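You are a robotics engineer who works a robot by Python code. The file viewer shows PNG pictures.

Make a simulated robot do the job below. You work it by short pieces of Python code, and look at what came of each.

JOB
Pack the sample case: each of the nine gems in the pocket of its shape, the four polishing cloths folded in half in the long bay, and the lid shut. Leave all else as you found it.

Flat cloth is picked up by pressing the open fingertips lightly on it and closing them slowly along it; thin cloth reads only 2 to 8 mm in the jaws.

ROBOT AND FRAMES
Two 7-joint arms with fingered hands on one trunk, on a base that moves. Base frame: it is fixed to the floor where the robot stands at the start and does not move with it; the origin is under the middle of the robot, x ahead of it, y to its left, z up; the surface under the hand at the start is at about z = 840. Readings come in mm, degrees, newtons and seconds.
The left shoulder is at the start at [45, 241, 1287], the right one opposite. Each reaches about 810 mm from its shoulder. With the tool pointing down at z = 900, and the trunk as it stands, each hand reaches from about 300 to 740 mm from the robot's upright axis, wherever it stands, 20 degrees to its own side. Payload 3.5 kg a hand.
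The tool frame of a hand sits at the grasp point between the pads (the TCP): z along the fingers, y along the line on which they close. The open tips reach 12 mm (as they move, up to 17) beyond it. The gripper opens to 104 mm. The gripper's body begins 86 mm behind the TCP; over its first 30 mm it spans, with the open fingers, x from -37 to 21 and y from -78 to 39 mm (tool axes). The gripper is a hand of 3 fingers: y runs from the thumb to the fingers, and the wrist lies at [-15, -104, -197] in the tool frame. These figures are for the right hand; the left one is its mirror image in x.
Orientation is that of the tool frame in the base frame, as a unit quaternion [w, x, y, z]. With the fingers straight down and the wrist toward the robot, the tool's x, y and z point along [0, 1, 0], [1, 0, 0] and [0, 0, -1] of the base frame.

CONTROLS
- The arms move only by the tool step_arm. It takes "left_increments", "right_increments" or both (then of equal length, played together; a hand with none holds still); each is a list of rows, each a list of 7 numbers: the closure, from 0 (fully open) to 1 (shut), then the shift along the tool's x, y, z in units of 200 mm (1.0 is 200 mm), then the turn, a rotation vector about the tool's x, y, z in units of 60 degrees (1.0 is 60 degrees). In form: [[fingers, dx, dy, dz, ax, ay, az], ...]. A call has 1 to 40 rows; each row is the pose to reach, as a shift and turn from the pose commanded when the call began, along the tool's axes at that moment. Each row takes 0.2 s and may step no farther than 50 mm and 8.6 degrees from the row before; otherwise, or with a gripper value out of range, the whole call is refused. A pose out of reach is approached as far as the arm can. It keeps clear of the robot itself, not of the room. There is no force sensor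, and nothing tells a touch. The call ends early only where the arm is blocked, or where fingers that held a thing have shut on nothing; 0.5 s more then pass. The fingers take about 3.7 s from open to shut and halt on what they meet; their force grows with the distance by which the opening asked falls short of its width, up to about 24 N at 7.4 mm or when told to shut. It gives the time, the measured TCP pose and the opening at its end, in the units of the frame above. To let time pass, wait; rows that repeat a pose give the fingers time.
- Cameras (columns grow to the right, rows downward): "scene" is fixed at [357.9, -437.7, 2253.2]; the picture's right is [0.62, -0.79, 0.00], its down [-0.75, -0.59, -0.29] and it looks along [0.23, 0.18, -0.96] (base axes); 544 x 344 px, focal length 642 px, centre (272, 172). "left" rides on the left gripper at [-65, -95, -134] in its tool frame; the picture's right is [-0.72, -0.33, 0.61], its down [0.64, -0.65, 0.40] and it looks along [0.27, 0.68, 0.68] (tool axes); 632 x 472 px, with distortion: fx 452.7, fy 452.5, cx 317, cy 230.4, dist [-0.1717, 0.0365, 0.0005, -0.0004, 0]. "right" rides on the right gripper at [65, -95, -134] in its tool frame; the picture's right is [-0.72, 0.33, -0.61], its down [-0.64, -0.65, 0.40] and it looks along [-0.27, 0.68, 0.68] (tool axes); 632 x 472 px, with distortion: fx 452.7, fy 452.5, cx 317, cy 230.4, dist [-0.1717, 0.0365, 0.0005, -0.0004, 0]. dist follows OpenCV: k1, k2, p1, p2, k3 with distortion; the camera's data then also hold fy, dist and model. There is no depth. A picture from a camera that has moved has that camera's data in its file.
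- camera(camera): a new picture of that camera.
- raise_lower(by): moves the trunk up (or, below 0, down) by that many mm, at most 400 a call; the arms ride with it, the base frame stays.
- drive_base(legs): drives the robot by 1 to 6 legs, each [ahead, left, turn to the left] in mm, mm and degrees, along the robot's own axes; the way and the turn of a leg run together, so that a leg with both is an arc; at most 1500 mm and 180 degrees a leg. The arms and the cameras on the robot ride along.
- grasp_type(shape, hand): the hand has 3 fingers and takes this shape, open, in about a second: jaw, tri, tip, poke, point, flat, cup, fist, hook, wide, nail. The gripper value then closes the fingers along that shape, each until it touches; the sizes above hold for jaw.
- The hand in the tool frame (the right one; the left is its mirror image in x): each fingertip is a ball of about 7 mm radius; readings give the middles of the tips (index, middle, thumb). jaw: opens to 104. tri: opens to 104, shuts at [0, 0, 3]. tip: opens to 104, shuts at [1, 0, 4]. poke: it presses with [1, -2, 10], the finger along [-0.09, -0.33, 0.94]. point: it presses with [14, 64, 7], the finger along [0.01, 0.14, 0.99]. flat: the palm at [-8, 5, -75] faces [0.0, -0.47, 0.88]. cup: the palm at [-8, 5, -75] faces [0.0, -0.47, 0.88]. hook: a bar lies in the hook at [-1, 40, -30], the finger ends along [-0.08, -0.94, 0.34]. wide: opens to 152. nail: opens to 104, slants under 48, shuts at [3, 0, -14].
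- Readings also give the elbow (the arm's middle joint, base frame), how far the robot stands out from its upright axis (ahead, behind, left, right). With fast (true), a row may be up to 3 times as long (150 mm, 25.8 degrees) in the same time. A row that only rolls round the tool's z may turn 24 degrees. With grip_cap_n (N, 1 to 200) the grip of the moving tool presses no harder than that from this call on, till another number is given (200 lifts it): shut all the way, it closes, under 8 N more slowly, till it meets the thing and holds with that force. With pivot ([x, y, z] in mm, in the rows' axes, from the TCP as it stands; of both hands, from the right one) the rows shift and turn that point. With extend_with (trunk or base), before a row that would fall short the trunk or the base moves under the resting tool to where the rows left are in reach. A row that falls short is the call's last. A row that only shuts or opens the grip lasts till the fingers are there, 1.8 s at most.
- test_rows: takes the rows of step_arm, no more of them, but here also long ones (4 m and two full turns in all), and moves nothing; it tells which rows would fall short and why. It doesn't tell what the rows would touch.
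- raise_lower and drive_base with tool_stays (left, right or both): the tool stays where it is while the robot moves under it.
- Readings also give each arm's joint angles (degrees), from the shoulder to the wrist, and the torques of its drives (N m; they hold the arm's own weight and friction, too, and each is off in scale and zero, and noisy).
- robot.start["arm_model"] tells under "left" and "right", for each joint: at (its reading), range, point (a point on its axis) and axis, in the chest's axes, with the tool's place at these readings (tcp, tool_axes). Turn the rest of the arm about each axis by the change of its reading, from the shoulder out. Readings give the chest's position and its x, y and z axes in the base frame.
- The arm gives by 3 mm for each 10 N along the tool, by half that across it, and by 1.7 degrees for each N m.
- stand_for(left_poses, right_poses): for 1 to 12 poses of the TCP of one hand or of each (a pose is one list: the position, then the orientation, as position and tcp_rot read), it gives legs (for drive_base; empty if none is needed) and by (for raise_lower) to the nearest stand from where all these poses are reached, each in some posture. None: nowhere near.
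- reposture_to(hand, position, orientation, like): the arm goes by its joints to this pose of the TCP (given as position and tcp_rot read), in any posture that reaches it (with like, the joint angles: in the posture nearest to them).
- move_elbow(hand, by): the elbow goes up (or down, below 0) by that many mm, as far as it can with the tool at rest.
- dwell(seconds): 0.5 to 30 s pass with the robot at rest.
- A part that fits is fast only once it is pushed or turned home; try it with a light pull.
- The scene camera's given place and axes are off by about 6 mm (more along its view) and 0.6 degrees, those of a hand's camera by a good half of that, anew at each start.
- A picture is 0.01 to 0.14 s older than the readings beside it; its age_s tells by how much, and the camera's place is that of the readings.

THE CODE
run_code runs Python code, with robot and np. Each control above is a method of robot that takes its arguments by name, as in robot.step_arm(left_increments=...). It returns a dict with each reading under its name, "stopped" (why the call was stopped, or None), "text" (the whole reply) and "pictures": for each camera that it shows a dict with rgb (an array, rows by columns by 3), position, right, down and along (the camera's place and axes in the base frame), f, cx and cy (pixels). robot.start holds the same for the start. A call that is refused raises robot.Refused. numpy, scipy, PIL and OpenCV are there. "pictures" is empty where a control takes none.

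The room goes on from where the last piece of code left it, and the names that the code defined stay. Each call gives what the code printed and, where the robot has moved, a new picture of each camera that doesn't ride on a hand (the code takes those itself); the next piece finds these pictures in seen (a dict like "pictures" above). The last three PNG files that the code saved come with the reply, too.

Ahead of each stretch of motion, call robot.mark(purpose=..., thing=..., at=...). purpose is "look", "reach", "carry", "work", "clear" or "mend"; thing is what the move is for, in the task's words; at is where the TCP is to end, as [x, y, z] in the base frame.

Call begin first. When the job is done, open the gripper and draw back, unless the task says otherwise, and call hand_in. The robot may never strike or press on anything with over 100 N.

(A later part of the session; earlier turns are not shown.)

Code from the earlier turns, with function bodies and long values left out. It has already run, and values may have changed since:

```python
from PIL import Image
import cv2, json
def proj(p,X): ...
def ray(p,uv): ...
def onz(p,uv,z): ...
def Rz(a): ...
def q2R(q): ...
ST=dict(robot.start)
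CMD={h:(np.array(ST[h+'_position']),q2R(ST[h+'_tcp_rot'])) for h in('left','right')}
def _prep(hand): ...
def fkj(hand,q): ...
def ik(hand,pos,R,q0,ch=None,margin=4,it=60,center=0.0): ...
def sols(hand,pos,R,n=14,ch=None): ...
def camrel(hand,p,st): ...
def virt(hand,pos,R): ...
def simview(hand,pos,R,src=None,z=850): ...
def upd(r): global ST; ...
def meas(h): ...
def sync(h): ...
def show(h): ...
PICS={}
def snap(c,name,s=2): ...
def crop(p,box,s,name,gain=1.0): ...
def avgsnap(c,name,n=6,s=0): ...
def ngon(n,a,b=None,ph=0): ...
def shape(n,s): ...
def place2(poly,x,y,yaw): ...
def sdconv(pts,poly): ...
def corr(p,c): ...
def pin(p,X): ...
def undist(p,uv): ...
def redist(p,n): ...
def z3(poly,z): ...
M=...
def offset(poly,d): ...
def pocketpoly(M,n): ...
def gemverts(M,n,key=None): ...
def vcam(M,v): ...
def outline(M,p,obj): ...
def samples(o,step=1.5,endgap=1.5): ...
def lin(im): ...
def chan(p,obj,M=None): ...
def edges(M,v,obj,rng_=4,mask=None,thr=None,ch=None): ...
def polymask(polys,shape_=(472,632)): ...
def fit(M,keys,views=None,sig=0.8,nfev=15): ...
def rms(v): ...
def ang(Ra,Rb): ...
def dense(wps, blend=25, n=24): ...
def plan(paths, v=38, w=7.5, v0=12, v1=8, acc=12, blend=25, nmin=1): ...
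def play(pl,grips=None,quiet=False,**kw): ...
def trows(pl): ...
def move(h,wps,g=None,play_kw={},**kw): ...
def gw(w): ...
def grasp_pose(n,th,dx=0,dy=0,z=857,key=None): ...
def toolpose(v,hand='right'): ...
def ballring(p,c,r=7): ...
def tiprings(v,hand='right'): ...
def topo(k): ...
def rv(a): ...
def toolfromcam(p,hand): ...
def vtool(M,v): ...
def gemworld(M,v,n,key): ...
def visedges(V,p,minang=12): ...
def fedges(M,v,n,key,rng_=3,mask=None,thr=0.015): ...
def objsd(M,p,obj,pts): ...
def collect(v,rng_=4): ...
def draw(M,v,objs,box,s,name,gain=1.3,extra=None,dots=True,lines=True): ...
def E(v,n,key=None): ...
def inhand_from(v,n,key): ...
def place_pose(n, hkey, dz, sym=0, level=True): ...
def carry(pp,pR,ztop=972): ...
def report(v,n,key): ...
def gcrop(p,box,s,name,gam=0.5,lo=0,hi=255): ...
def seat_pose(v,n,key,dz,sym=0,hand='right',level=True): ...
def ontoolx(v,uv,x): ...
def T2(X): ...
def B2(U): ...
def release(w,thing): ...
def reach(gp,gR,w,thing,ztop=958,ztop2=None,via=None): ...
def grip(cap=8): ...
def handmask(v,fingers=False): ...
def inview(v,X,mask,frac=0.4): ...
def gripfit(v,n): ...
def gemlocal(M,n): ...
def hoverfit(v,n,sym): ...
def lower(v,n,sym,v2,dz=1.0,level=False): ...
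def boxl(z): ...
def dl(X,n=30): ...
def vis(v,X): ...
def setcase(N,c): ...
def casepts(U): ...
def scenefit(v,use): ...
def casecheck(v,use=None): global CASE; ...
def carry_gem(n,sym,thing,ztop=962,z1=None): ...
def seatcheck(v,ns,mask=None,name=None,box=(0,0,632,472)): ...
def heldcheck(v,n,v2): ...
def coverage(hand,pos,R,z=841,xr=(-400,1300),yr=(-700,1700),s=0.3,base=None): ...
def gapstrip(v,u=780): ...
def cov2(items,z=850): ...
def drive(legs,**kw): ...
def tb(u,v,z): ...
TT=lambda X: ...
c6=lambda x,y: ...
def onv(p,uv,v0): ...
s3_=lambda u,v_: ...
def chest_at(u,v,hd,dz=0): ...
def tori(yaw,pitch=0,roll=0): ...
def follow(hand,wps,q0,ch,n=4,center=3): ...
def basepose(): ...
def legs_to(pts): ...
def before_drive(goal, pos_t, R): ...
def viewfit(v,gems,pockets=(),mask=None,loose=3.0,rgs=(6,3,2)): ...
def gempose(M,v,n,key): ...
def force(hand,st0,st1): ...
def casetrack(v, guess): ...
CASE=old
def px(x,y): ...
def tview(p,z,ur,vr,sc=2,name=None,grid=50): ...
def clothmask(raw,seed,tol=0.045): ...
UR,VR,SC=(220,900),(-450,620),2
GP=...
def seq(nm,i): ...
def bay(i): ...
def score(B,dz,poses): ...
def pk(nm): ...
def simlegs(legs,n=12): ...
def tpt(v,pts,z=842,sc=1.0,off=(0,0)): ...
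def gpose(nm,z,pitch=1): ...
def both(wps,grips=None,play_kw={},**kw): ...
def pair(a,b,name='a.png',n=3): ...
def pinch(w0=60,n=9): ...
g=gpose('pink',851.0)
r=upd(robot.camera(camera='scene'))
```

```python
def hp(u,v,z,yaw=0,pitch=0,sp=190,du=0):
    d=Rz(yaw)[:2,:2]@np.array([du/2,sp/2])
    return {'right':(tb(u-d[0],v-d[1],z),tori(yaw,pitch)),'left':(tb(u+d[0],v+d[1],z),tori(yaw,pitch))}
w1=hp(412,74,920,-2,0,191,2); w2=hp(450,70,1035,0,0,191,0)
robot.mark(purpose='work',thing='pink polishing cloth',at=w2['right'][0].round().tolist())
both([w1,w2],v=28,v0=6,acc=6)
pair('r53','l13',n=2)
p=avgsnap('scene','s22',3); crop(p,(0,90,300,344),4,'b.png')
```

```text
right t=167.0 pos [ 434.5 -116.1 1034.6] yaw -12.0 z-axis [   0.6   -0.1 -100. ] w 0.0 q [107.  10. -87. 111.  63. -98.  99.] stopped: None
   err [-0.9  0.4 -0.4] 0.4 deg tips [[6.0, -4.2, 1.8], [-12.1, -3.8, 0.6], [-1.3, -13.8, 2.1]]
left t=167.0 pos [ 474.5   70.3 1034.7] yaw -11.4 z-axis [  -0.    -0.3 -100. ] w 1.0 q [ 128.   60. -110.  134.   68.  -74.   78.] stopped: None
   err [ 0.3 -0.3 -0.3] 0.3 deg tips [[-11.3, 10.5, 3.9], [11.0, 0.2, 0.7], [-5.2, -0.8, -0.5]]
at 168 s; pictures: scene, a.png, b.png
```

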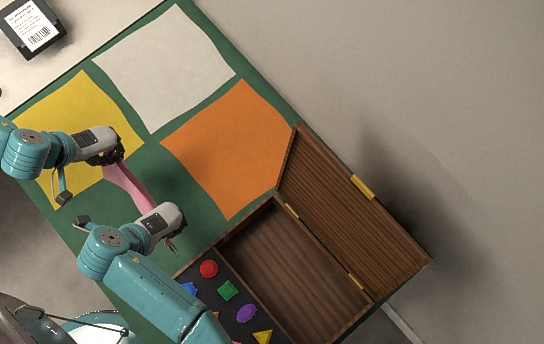

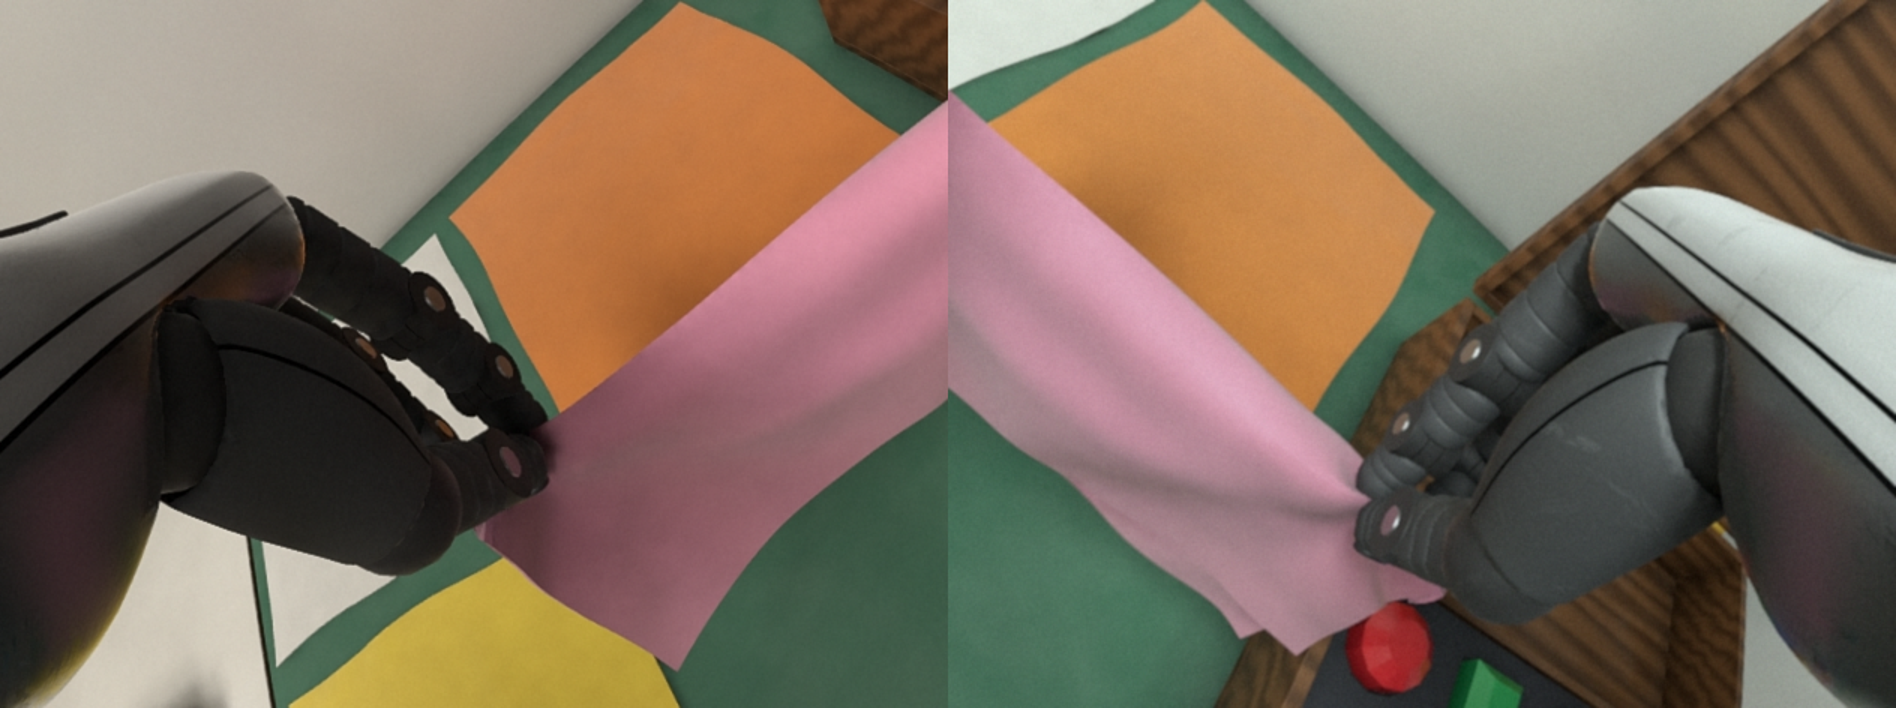

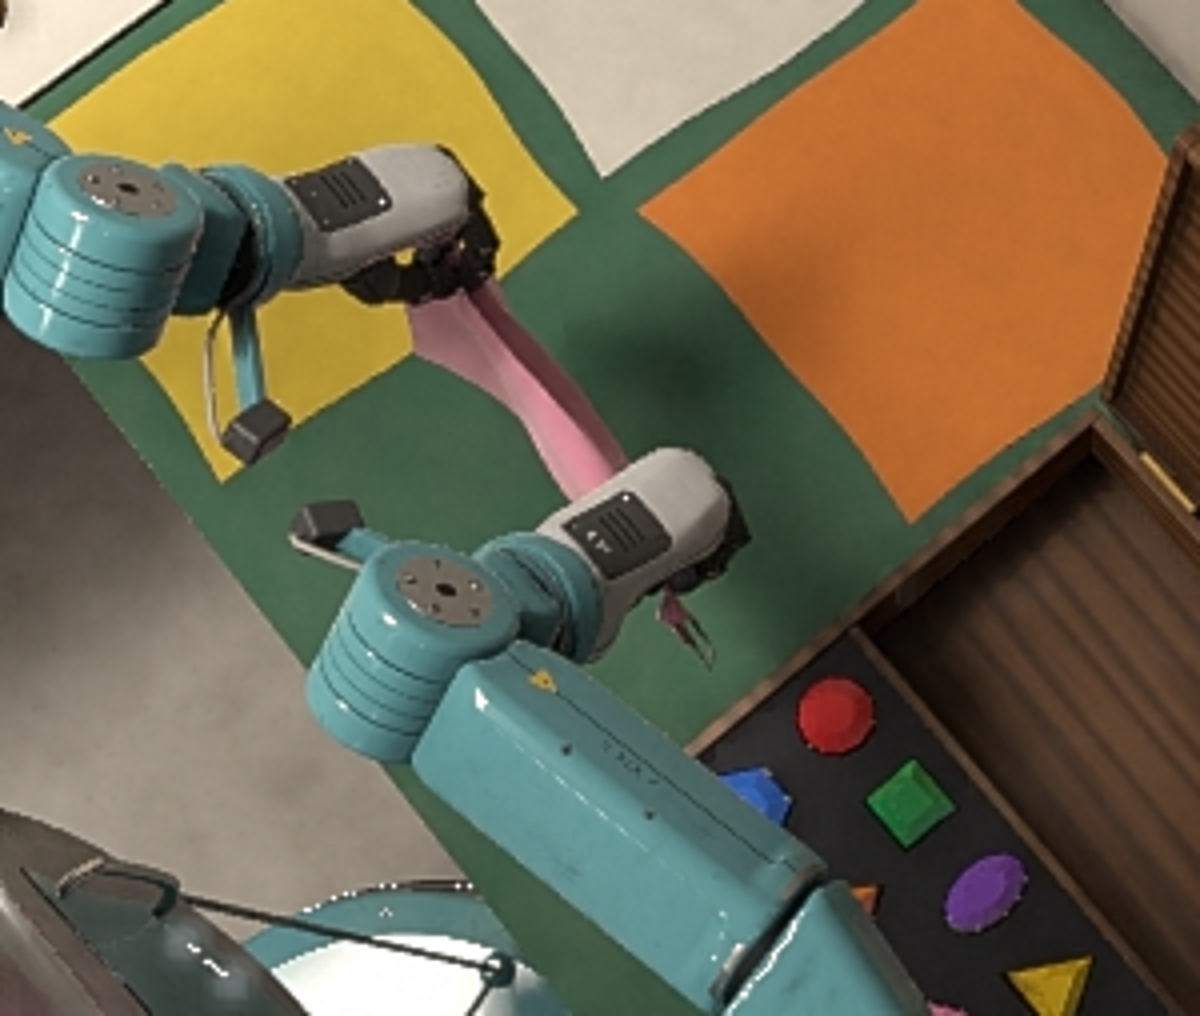

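```python
def onplane(v,pts,u0,sc=1.5,off=(0,0)):
    p=vcam(M,v); uv=(np.array(pts,float)-off+0.5)/sc-0.5
    A=TT(onz(p,uv,900.)); C=TT(np.array(p['position']))[0]; t=(u0-C[0])/(A[:,0]-C[0]); return (C+(A-C)*t[:,None]).round(1)
for u0 in(436,441,446): print('right',onplane('r53',[(1297,654),(1240,638),(1443,597),(1060,470),(950,395)],u0,off=(948,0)).tolist())
for u0 in(440,450): print('left',onplane('l13',[(679,669),(480,538),(780,525),(945,402)],u0).tolist())
print(TT(casepts([[604,-85,848],[604,-385,848],[772,-85,848],[772,-385,848]])))
for wps in ([hp(520,-232,1035,1.3),hp(520,-232,955,1.3),hp(605,-230,866,1.3),hp(605,-230,1000,1.3)],):
    pl=plan({hd:[w[hd] for w in wps] for hd in('right','left')}); print(trows(pl))
```

```text
right [[436.0, -71.3, 908.9], [436.0, -54.7, 885.4], [436.0, -56.2, 1018.4], [436.0, 45.4, 928.0], [436.0, 90.7, 919.8]]
right [[441.0, -78.2, 893.2], [441.0, -60.5, 868.4], [441.0, -62.2, 1009.3], [441.0, 45.6, 913.5], [441.0, 93.6, 904.8]]
right [[446.0, -85.0, 877.6], [446.0, -66.4, 851.3], [446.0, -68.1, 1000.3], [446.0, 45.8, 899.0], [446.0, 96.6, 889.8]]
left [[440.0, 224.0, 799.4], [440.0, 178.0, 1030.8], [440.0, 126.0, 904.7], [440.0, 50.0, 903.0]]
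left [[450.0, 238.5, 756.1], [450.0, 187.1, 1014.5], [450.0, 129.0, 873.7], [450.0, 44.1, 871.8]]
[[ 496.35  -83.04  848.  ]
 [ 503.12 -382.96  848.  ]
 [ 664.31  -79.25  848.  ]
 [ 671.07 -379.17  848.  ]]
every row is in reach
left fingertips at the last pose, as now bent (base frame): [[571.0, -267.0, 995.0], [565.0, -243.0, 999.0], [562.0, -259.0, 999.0]]
right fingertips at the last pose, as now bent (base frame): [[525.0, -435.0, 998.0], [521.0, -453.0, 999.0], [513.0, -440.0, 998.0]]
at 168 s; pictures: scene
```

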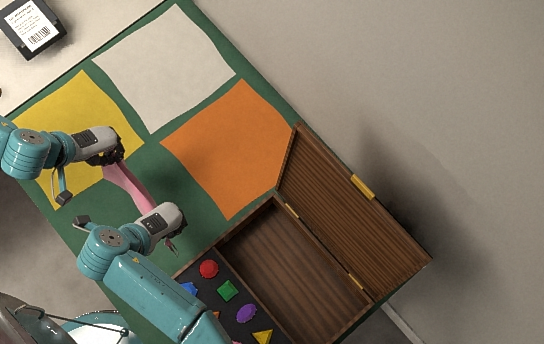

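```python
def hp2(x,y,sc=1.5,off=(0,0)): return (np.array([x,y],float)-off+0.5)/sc-0.5
def tri2(obs):
    A=np.zeros((3,3));b=np.zeros(3);L=[]
    for v,uv in obs:
        p=vcam(M,v); c=np.array(p['position'],float); d=np.ravel(onz(p,np.array([uv]),500.))-c; d/=np.linalg.norm(d); Q=np.eye(3)-np.outer(d,d); A+=Q;b+=Q@c;L.append((Q,c))
    X=np.linalg.solve(A,b); return TT(X)[0].round(1),[round(np.linalg.norm(Q@(X-c)),1) for Q,c in L]
print(tri2([('l13',hp2(679,669)),('s22',hp2(413,353,4,(0,-360)))]))
print(tri2([('r53',hp2(1297,654,1.5,(948,0))),('s22',hp2(708,668,4,(0,-360)))]))
print(tri2([('r53',hp2(1240,638,1.5,(948,0))),('s22',hp2(712,660,4,(0,-360)))]))
crop(PICS['s22'],(85,140,200,275),8,'a.png',1.3)
```

```text
(array([411.3, 182.9, 924.4]), [np.float64(0.7), np.float64(0.7)])
(array([426.3, -57.8, 939.7]), [np.float64(0.1), np.float64(0.1)])
(array([430.4, -48. , 904.8]), [np.float64(0.0), np.float64(0.0)])
at 168 s; pictures: a.png
```

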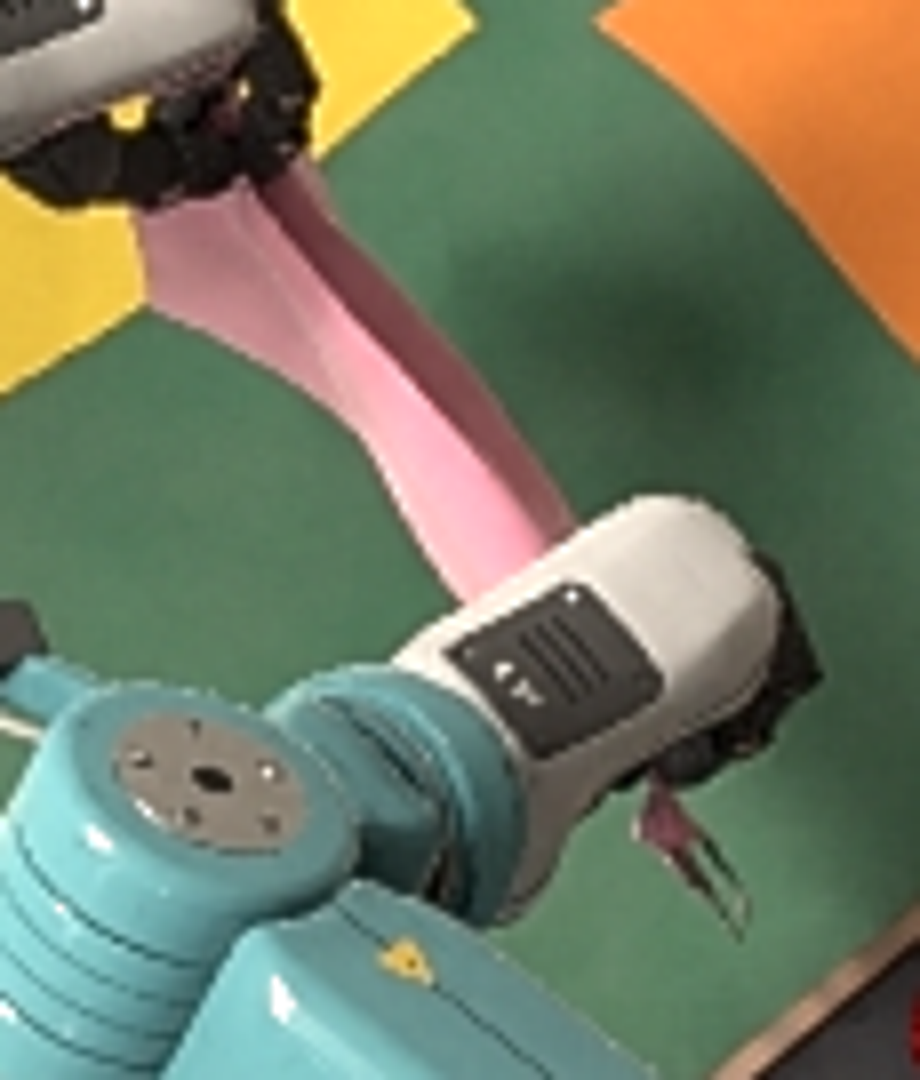

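```python
W=[hp(475,20,1062,0.5,0,191,-4),hp(524,-227,1058,1.3,0,191,-8),hp(526,-227,985,1.3,2,191,-8),hp(634,-225,866,1.3,12,191,-8)]
robot.mark(purpose='carry',thing='pink polishing cloth',at=W[-1]['right'][0].round().tolist())
pl1=plan({hd:[w[hd] for w in W] for hd in('right','left')},v=24,v0=6,v1=6,acc=5,blend=[30,30,15]); print(len(pl1['right']),trows(pl1))
if 'short' not in trows(pl1):
    play(pl1); pair('r54','l14',n=2)
    p=avgsnap('scene','s23',3); tview(vcam(M,'s23'),852,(440,720),(-420,-40),3,'b.png')
```

```text
26 every row is in reach
left fingertips at the last pose, as now bent (base frame): [[597.0, -267.0, 863.0], [591.0, -243.0, 865.0], [587.0, -259.0, 865.0]]
right fingertips at the last pose, as now bent (base frame): [[558.0, -437.0, 863.0], [555.0, -455.0, 864.0], [548.0, -442.0, 861.0]]
right t=173.9 pos [ 560.3 -443.4  866.3] yaw -10.4 z-axis [ 21.   -4.  -97.7] w 0.0 q [ 82.  49. -92.  92.  32. -46.  68.] stopped: None
   err [-1.4  0.4  0.3] 0.3 deg tips [[6.0, -4.2, 1.8], [-11.1, -4.2, 2.3], [-1.3, -13.8, 2.1]]
left t=173.9 pos [ 588.4 -253.9  865.1] yaw -10.3 z-axis [ 20.4  -4.2 -97.8] w 1.0 q [ 82.  -6. -94.  61.  27. -68.  84.] stopped: None
   err [ 0.   0.6 -0.9] 0.3 deg tips [[-11.3, 10.5, 3.9], [11.0, 0.2, 0.7], [-5.2, -0.8, -0.5]]
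at 177 s; pictures: scene, a.png, b.png
```

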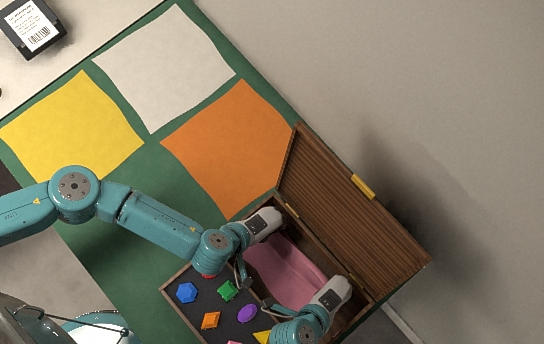

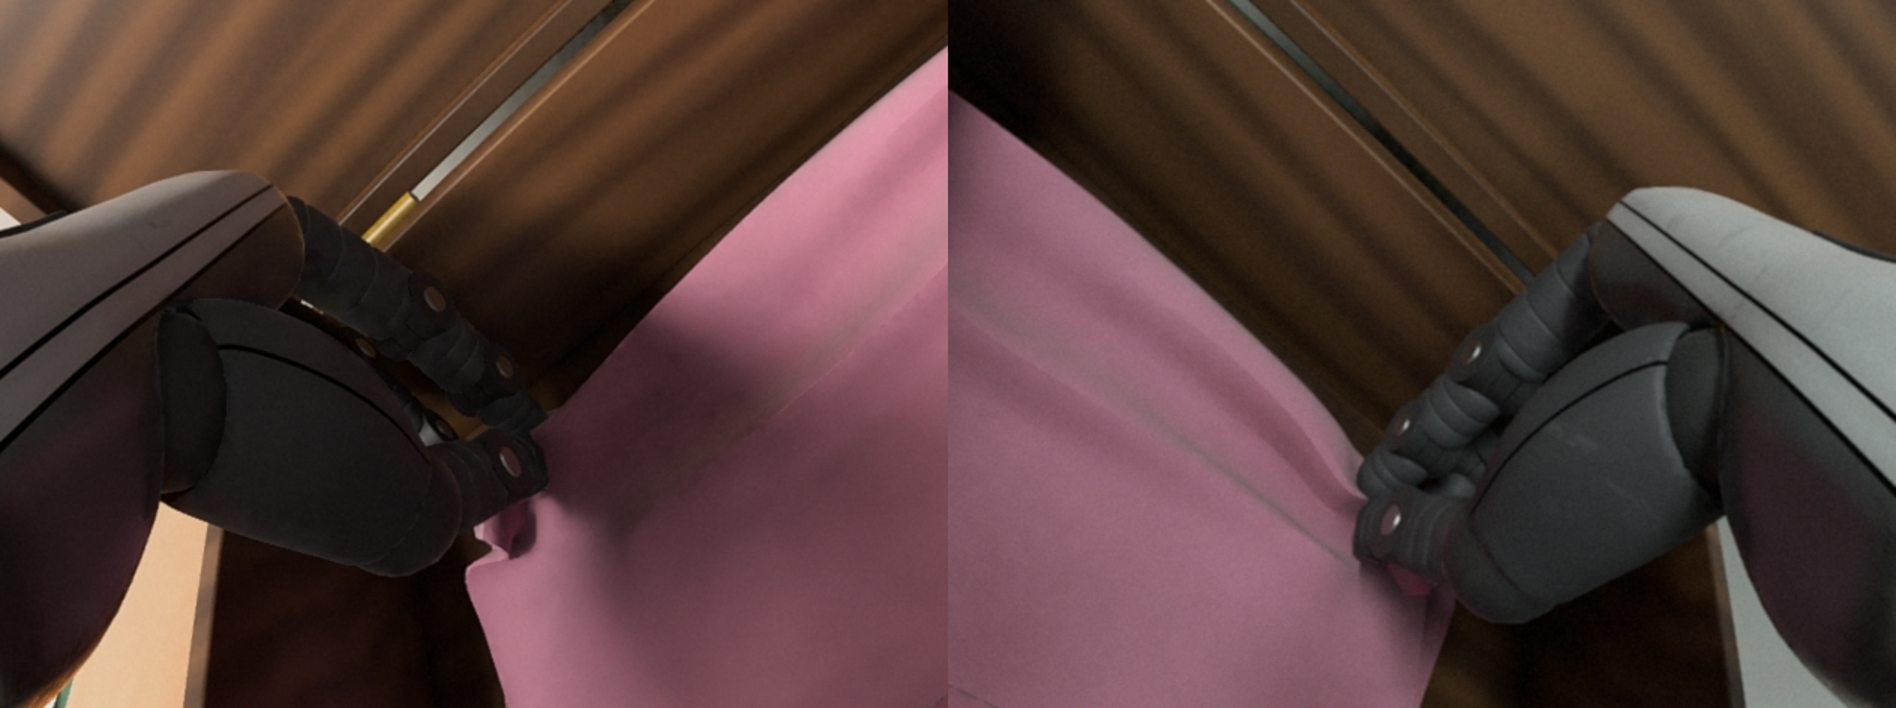

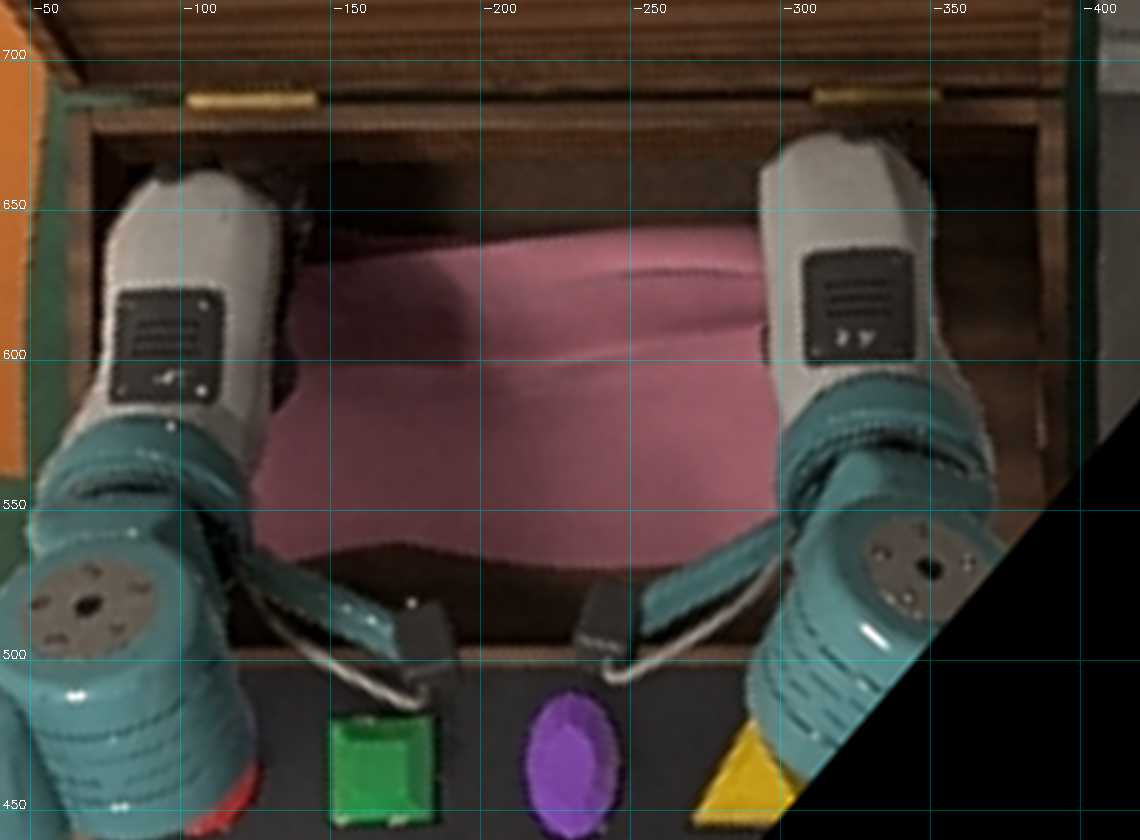

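```python
def letgo(top,w=26,fwd=4):
    a={hd:(CMD[hd][0]+tb(fwd,0,2),CMD[hd][1]) for hd in('right','left')}
    play({hd:[a[hd]]*3 for hd in a},{'right':gw(w),'left':gw(w)},quiet=True)
    print('open',ST['right_gripper_width'],ST['left_gripper_width'],ST['right_fingertips'],ST['left_fingertips'])
top=hp(585,-222,1000,0.5,6,200,0)
robot.mark(purpose='clear',thing='pink polishing cloth',at=top['right'][0].round().tolist())
letgo(top)
if min(ST['right_gripper_width'],ST['left_gripper_width'])>14:
    both([hp(632,-225,915,1.3,12,191,-8),top],v=32,v0=8,acc=8,blend=20)
pair('r55','l15',n=2)
p=avgsnap('scene','s24',3); tview(vcam(M,'s24'),852,(440,720),(-420,-40),3,'b.png');
```

```text
open 25.6 29.4 [[5.8, 20.0, 4.0], [-9.3, 19.2, 2.5], [1.5, -19.8, 2.0]] [[-6.4, 19.7, 3.8], [11.6, 23.9, 3.7], [-0.8, -21.0, 2.9]]
right t=181.1 pos [ 506.6 -434.1  999.3] yaw -11.5 z-axis [ 10.6  -2.2 -99.4] w 25.6 q [ 97.  57. -86. 108.  55. -66.  57.] stopped: None
   err [-1.6  0.3 -0.7] 0.3 deg tips [[5.8, 20.0, 4.0], [-10.8, 21.0, 3.6], [0.4, -21.3, 3.0]]
left t=181.1 pos [ 546.9 -237.5  999.1] yaw -11.5 z-axis [ 10.4  -2.3 -99.4] w 25.0 q [ 94.   0. -83.  79.  42. -86.  77.] stopped: None
   err [-0.2  0.7 -0.9] 0.3 deg tips [[-5.8, 19.1, 3.7], [11.6, 20.5, 3.8], [-0.8, -21.0, 2.9]]
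at 181 s; pictures: scene, a.png, b.png
```

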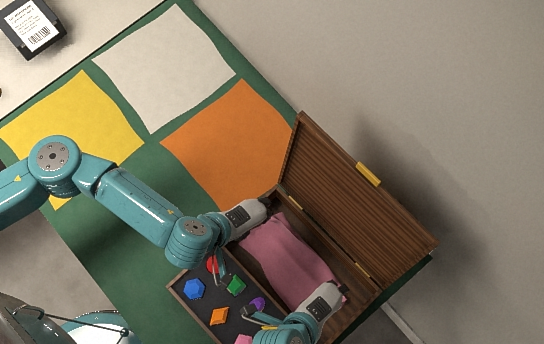

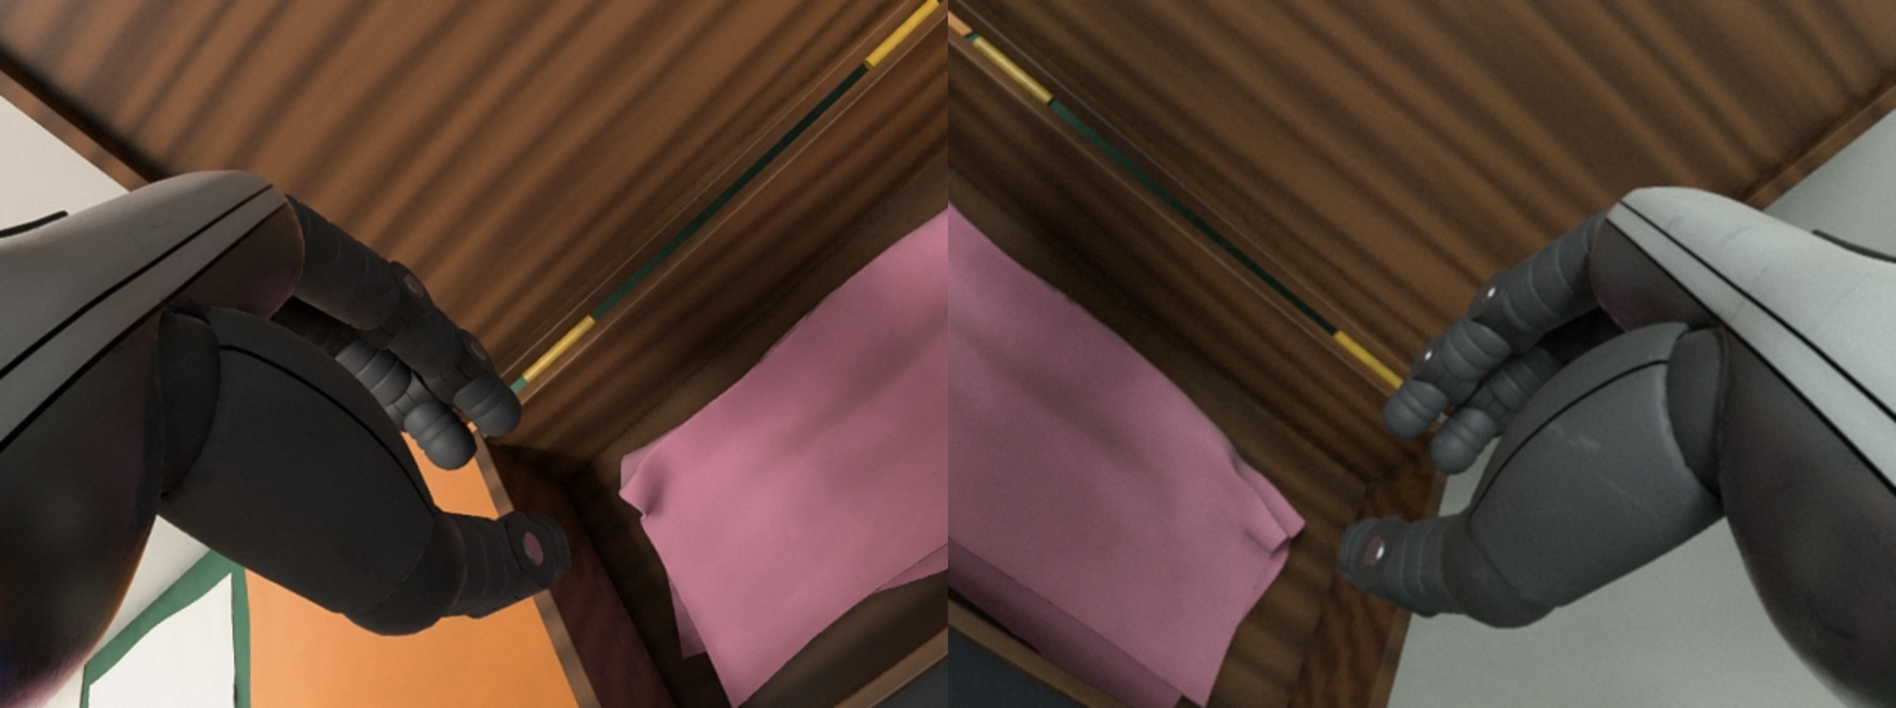

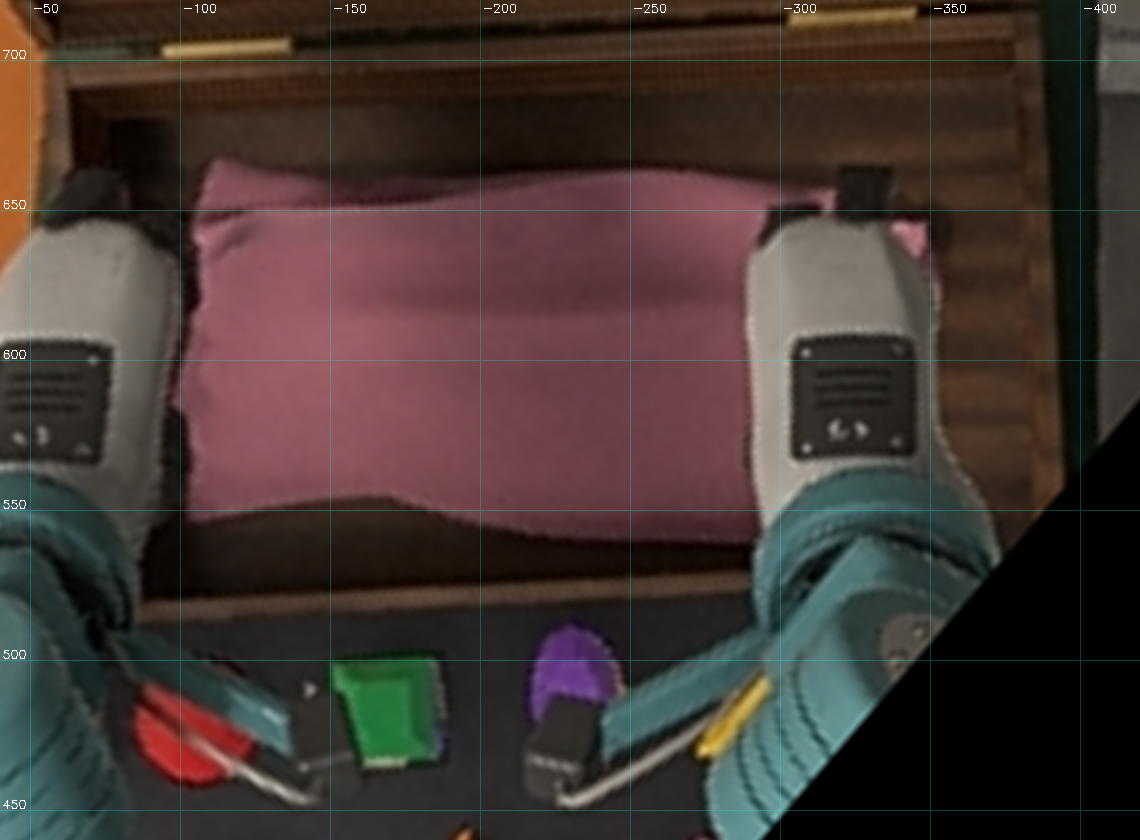

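```python
print('right',tpt('r55',[(1203,706),(1172,706),(1305,524),(950,540),(950,590)],852,1.5,(948,0)).tolist())
print('left',tpt('l15',[(735,706),(683,657),(622,458),(945,545),(945,570)],852,1.5).tolist())
p=avgsnap('scene','s24',8)
crop(p,(150,90,460,344),4,'a.png',1.3)
```

```text
right [[553.8, -349.1], [547.6, -338.0], [650.2, -354.4], [552.5, -236.3], [538.6, -247.4]]
left [[544.8, -106.7], [572.0, -96.6], [670.5, -114.2], [551.7, -204.0], [544.6, -198.5]]
at 181 s; pictures: a.png
```

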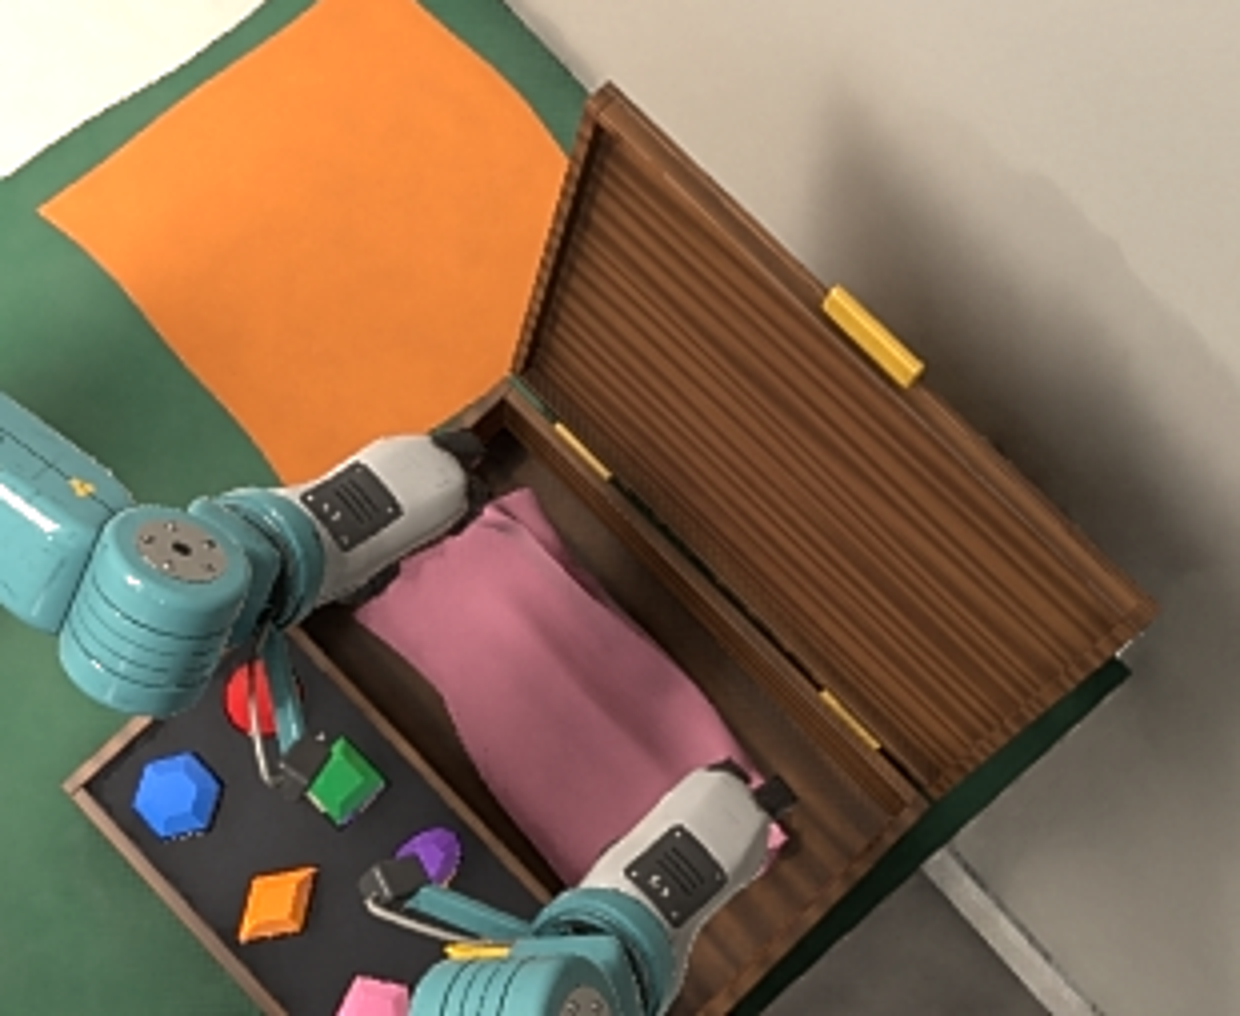

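```python
best=None
c=casetrack('s24',CASE+np.array([18,-4,2.6])); print(c)
CASE_prev=CASE.copy(); CASE=c; setcase(M,CASE)
def lidpt(r,v,ang,t=0):  # r from hinge along the lid, t behind the rim face
    a=np.radians(ang); return [782-r*np.cos(a)+t*np.sin(a),v,913+r*np.sin(a)+t*np.cos(a)]
def caseoverlay(v,name,box,sc=3,ang=99):
    ex=[(casepts([[460,-77,912],[780,-77,912],[780,-393,912],[460,-393,912],[460,-77,912]]),(255,0,0)),(casepts([[604,-85,907],[604,-385,907]]),(0,255,0)),
        (casepts([lidpt(2,-77,ang),lidpt(322,-77,ang),lidpt(322,-393,ang),lidpt(2,-393,ang)]),(0,255,255))]
    ex=[(np.concatenate([np.linspace(a,b,12) for a,b in zip(X[:-1],X[1:])]),c_) for X,c_ in ex]
    p=vcam(M,v); im=np.array(Image.fromarray(np.clip(np.array(p['rgb'])*1.3,0,255).astype(np.uint8)).crop(box).resize(((box[2]-box[0])*sc,(box[3]-box[1])*sc),Image.BICUBIC))
    for X,c_ in ex: cv2.polylines(im,[(((proj(p,X)+.5-box[:2])*sc-.5)*8).round().astype(np.int32)],False,c_,1,cv2.LINE_AA,3)
    Image.fromarray(im).save(name)
caseoverlay('s24','a.png',(150,90,460,344),4)
print(TT(casepts([[604,-85,848],[604,-385,848],[772,-85,848],[772,-385,848],[780,-77,912],lidpt(100,-77,99),lidpt(322,-77,99),[460,-393,840]])))
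```

```text
[-79.87  21.16   3.61]
[[ 512.31  -83.75  848.  ]
 [ 531.18 -383.16  848.  ]
 [ 679.98  -73.19  848.  ]
 [ 698.85 -372.59  848.  ]
 [ 687.46  -64.7   912.  ]
 [ 705.07  -63.59 1011.77]
 [ 739.73  -61.41 1231.04]
 [ 387.97 -400.2   840.  ]]
at 181 s; pictures: a.png
```

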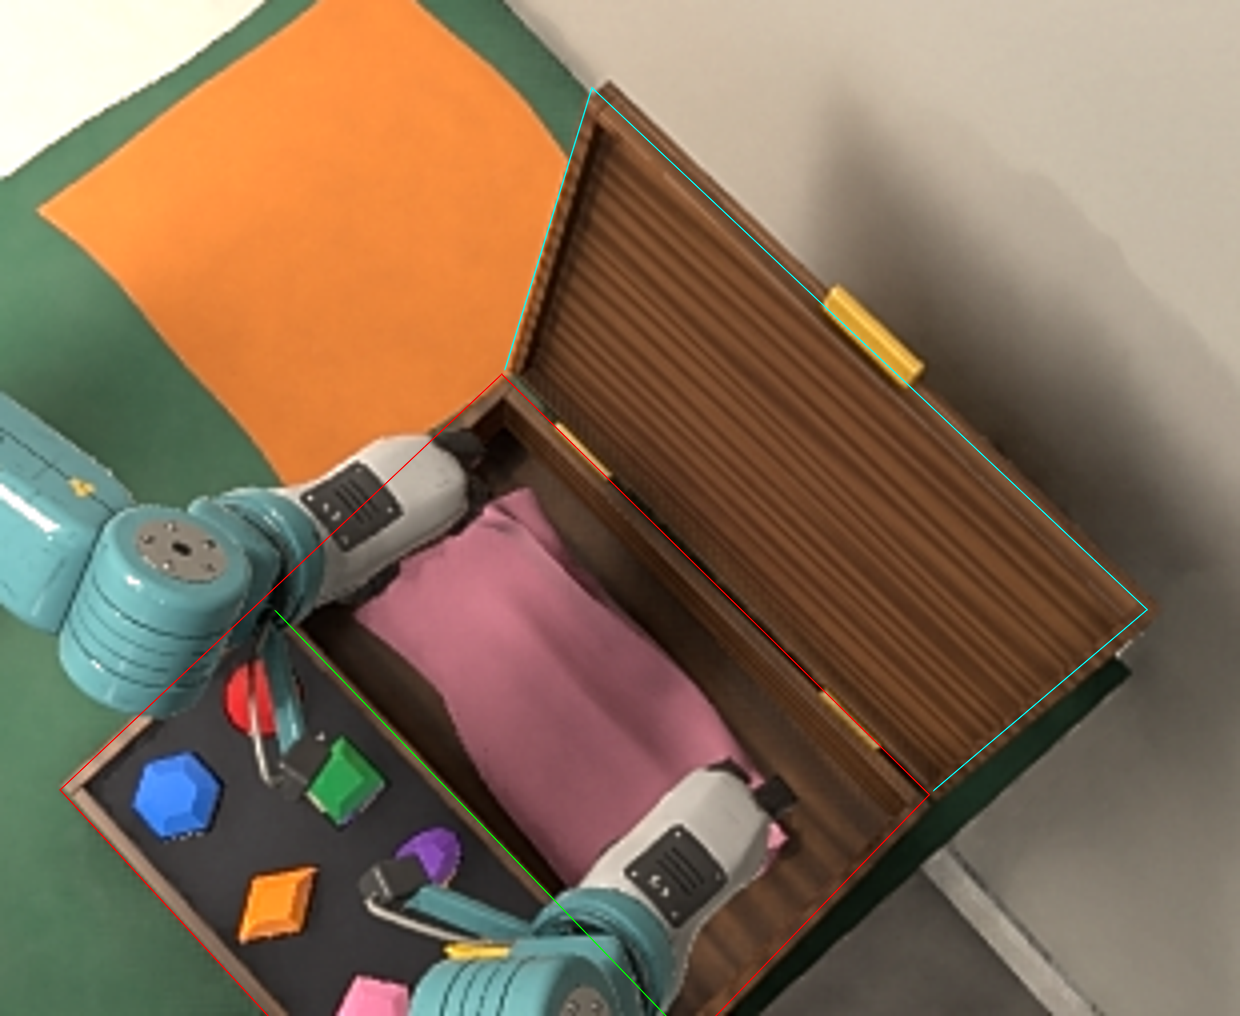

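```python
def toolpt(v,pts,x0,hand='right',sc=1.5,off=(948,0)):
    p=vcam(M,v); t,R=np.array(p['st'][hand+'_position']),q2R(p['st'][hand+'_tcp_rot'])
    d=ray(p,(np.array(pts,float)-off+0.5)/sc-0.5)@R; c=(np.array(p['position'])-t)@R
    return (c+d*((x0-c[0])/d[:,0])[:,None]).round(1).tolist()
print('open26',toolpt('r55',[(1491,293),(1428,356)],13), 'tip',toolpt('r55',[(1410,412)],6),'mid tip',toolpt('r55',[(1450,450)],-11))
print('shut',toolpt('r54',[(1473,355),(1405,425)],13))
print('open60',toolpt('r49',[(1503,268),(1446,320)],13))
print('thumb26',toolpt('r55',[(1376,552)],8),toolpt('r55',[(1500,627),(1440,618)],-5))
print('thumb0',toolpt('r54',[(1392,520)],8),toolpt('r54',[(1510,622),(1440,578)],-5))
print(tri2([('l15',hp2(622,458)),('s24',hp2(527,489,4,(-600,-360)))]),tri2([('l15',hp2(620,495)),('s24',hp2(487,512,4,(-600,-360)))]),tri2([('r55',hp2(1305,524,1.5,(948,0))),('s24',hp2(788,833,4,(-600,-360)))]))
crop(PICS['s24'],(225,185,290,255),12,'a.png',2.0)
tview(vcam(M,'s24'),1050,(480,700),(-380,-60),3,'b.png',10);
```

```text
open26 [[13.0, 47.5, -24.4], [13.0, 34.0, -3.4]] tip [[6.0, 23.1, 7.4]] mid tip [[-11.0, 22.4, 8.1]]
shut [[13.0, 19.2, -28.7], [13.0, 4.6, -9.5]]
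open60 [[13.0, 59.1, -25.2], [13.0, 50.0, -3.8]]
thumb26 [[8.0, -30.0, -12.9]] [[-5.0, -44.5, -43.7], [-5.0, -40.0, -24.8]]
thumb0 [[8.0, -21.9, -13.9]] [[-5.0, -43.9, -46.0], [-5.0, -29.8, -19.8]]
(array([ 664.8, -114.8,  859.8]), [np.float64(1.4), np.float64(1.4)]) (array([ 636.5, -112.2,  878.4]), [np.float64(0.2), np.float64(0.2)]) (array([ 644.9, -348.8,  862.5]), [np.float64(2.3), np.float64(2.3)])
at 181 s; pictures: a.png, b.png
```

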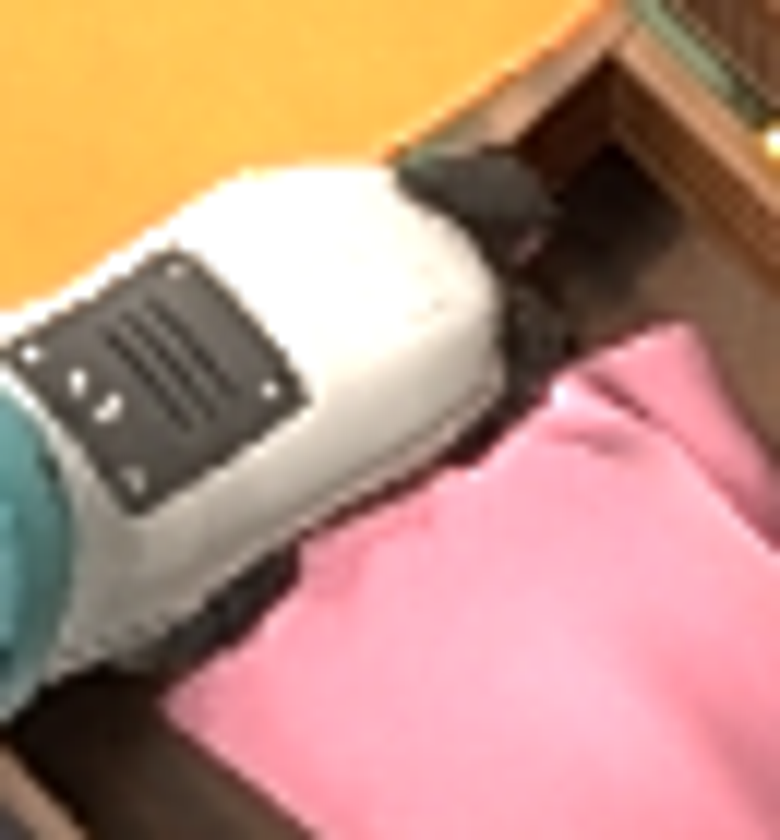

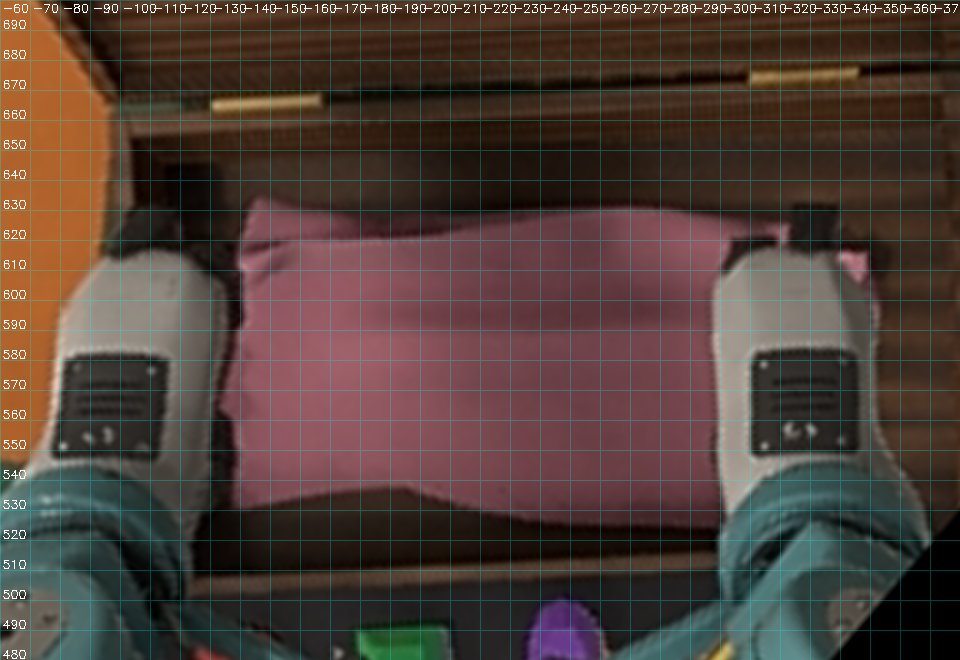

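```python
def hpc(cu,cv,z,pitch=0,sp=180,du=0):
    X=TT(casepts([[cu,cv,z]]))[0]; return hp(X[0],X[1],z,CASE[2],pitch,sp,du)
def tst(W,**kw):
    pl=plan({hd:[w[hd] for w in W] for hd in('right','left')},**kw); return len(pl['right']),trows(pl)
print(tpt('r53',[(1434,211),(1203,2)],842,1.5,(948,0)),tpt('r48',[(1345,258)],842,1.5,(948,0)))
raw=tview(vcam(M,'s24'),842,UR,VR,SC,None); m=clothmask(raw,(int((UR[1]-690)*SC),int((VR[1]-90)*SC)),0.09); r_,c_=np.nonzero(m); U=UR[1]-r_/SC; V=VR[1]-c_/SC
for v_ in(10,80,170): k=np.abs(V-v_)<2; print(v_,U[k].min(),U[k].max())
k=np.abs(U-600)<2; print(V[k].min(),V[k].max())
GP['orange']=((567+33,-11),(566+33,169))
W=[hp(592,60,985,0,1,184),gpose('orange',920,-0.5),gpose('orange',851,-0.5),gpose('orange',920,-0.5),hp(570,75,1160,0,15,180),hpc(626,-235,1160,15),hpc(626,-235,1065,10),hpc(738,-235,955,10),hpc(715,-235,945,6),hpc(660,-235,872,0),hpc(665,-235,990,0)]
print(tst(W))
```

```text
[[813.2 -44.7]
 [808.8 200.9]] [[561.7 -44.3]]
10 569.5 798.5
80 569.0 819.0
170 567.5 811.5
-29.5 199.0
(41, 'every row is in reach\nleft fingertips at the last pose, as now bent (base frame): [[555.0, -262.0, 985.0], [559.0, -246.0, 985.0], [516.0, -251.0, 986.0]]\nright fingertips at the last pose, as now bent (base frame): [[531.0, -429.0, 986.0], [528.0, -446.0, 986.0], [489.0, -429.0, 987.0]]')
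at 181 s; pictures: scene
```

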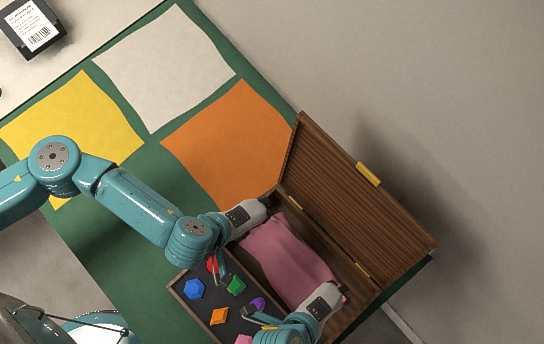

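```python
GP['orange']=((600.5,-11),(600,169))
g=gpose('orange',851,-0.5)
robot.mark(purpose='reach',thing='orange polishing cloth',at=g['right'][0].round().tolist())
both([hp(594,72,975,0,0,184),gpose('orange',905,-0.5),g],{'right':gw(40),'left':gw(40)},blend=[45,20],v1=4,acc=9)
pair('r56','l16',n=2)
```

```text
right t=184.4 pos [ 584.9 -132.9  852.3] yaw -11.8 z-axis [  -0.5    0.3 -100. ] w 38.7 q [ 86.   0. -96.  66.  44. -68.  78.] stopped: None
   err [-0.8 -0.   1.3] 0.3 deg tips [[6.1, 26.7, 3.7], [-10.8, 26.5, 4.6], [-0.5, -27.4, 2.5]]
left t=184.4 pos [622.3  44.  852.8] yaw -11.6 z-axis [  -0.3    0.3 -100. ] w 38.7 q [ 78.  44. -84.  92.  44. -60.  59.] stopped: None
   err [0.5 0.5 1.8] 0.4 deg tips [[-6.0, 27.5, 3.4], [11.0, 27.8, 4.2], [0.1, -26.9, 3.3]]
at 184 s; pictures: scene, a.png
```

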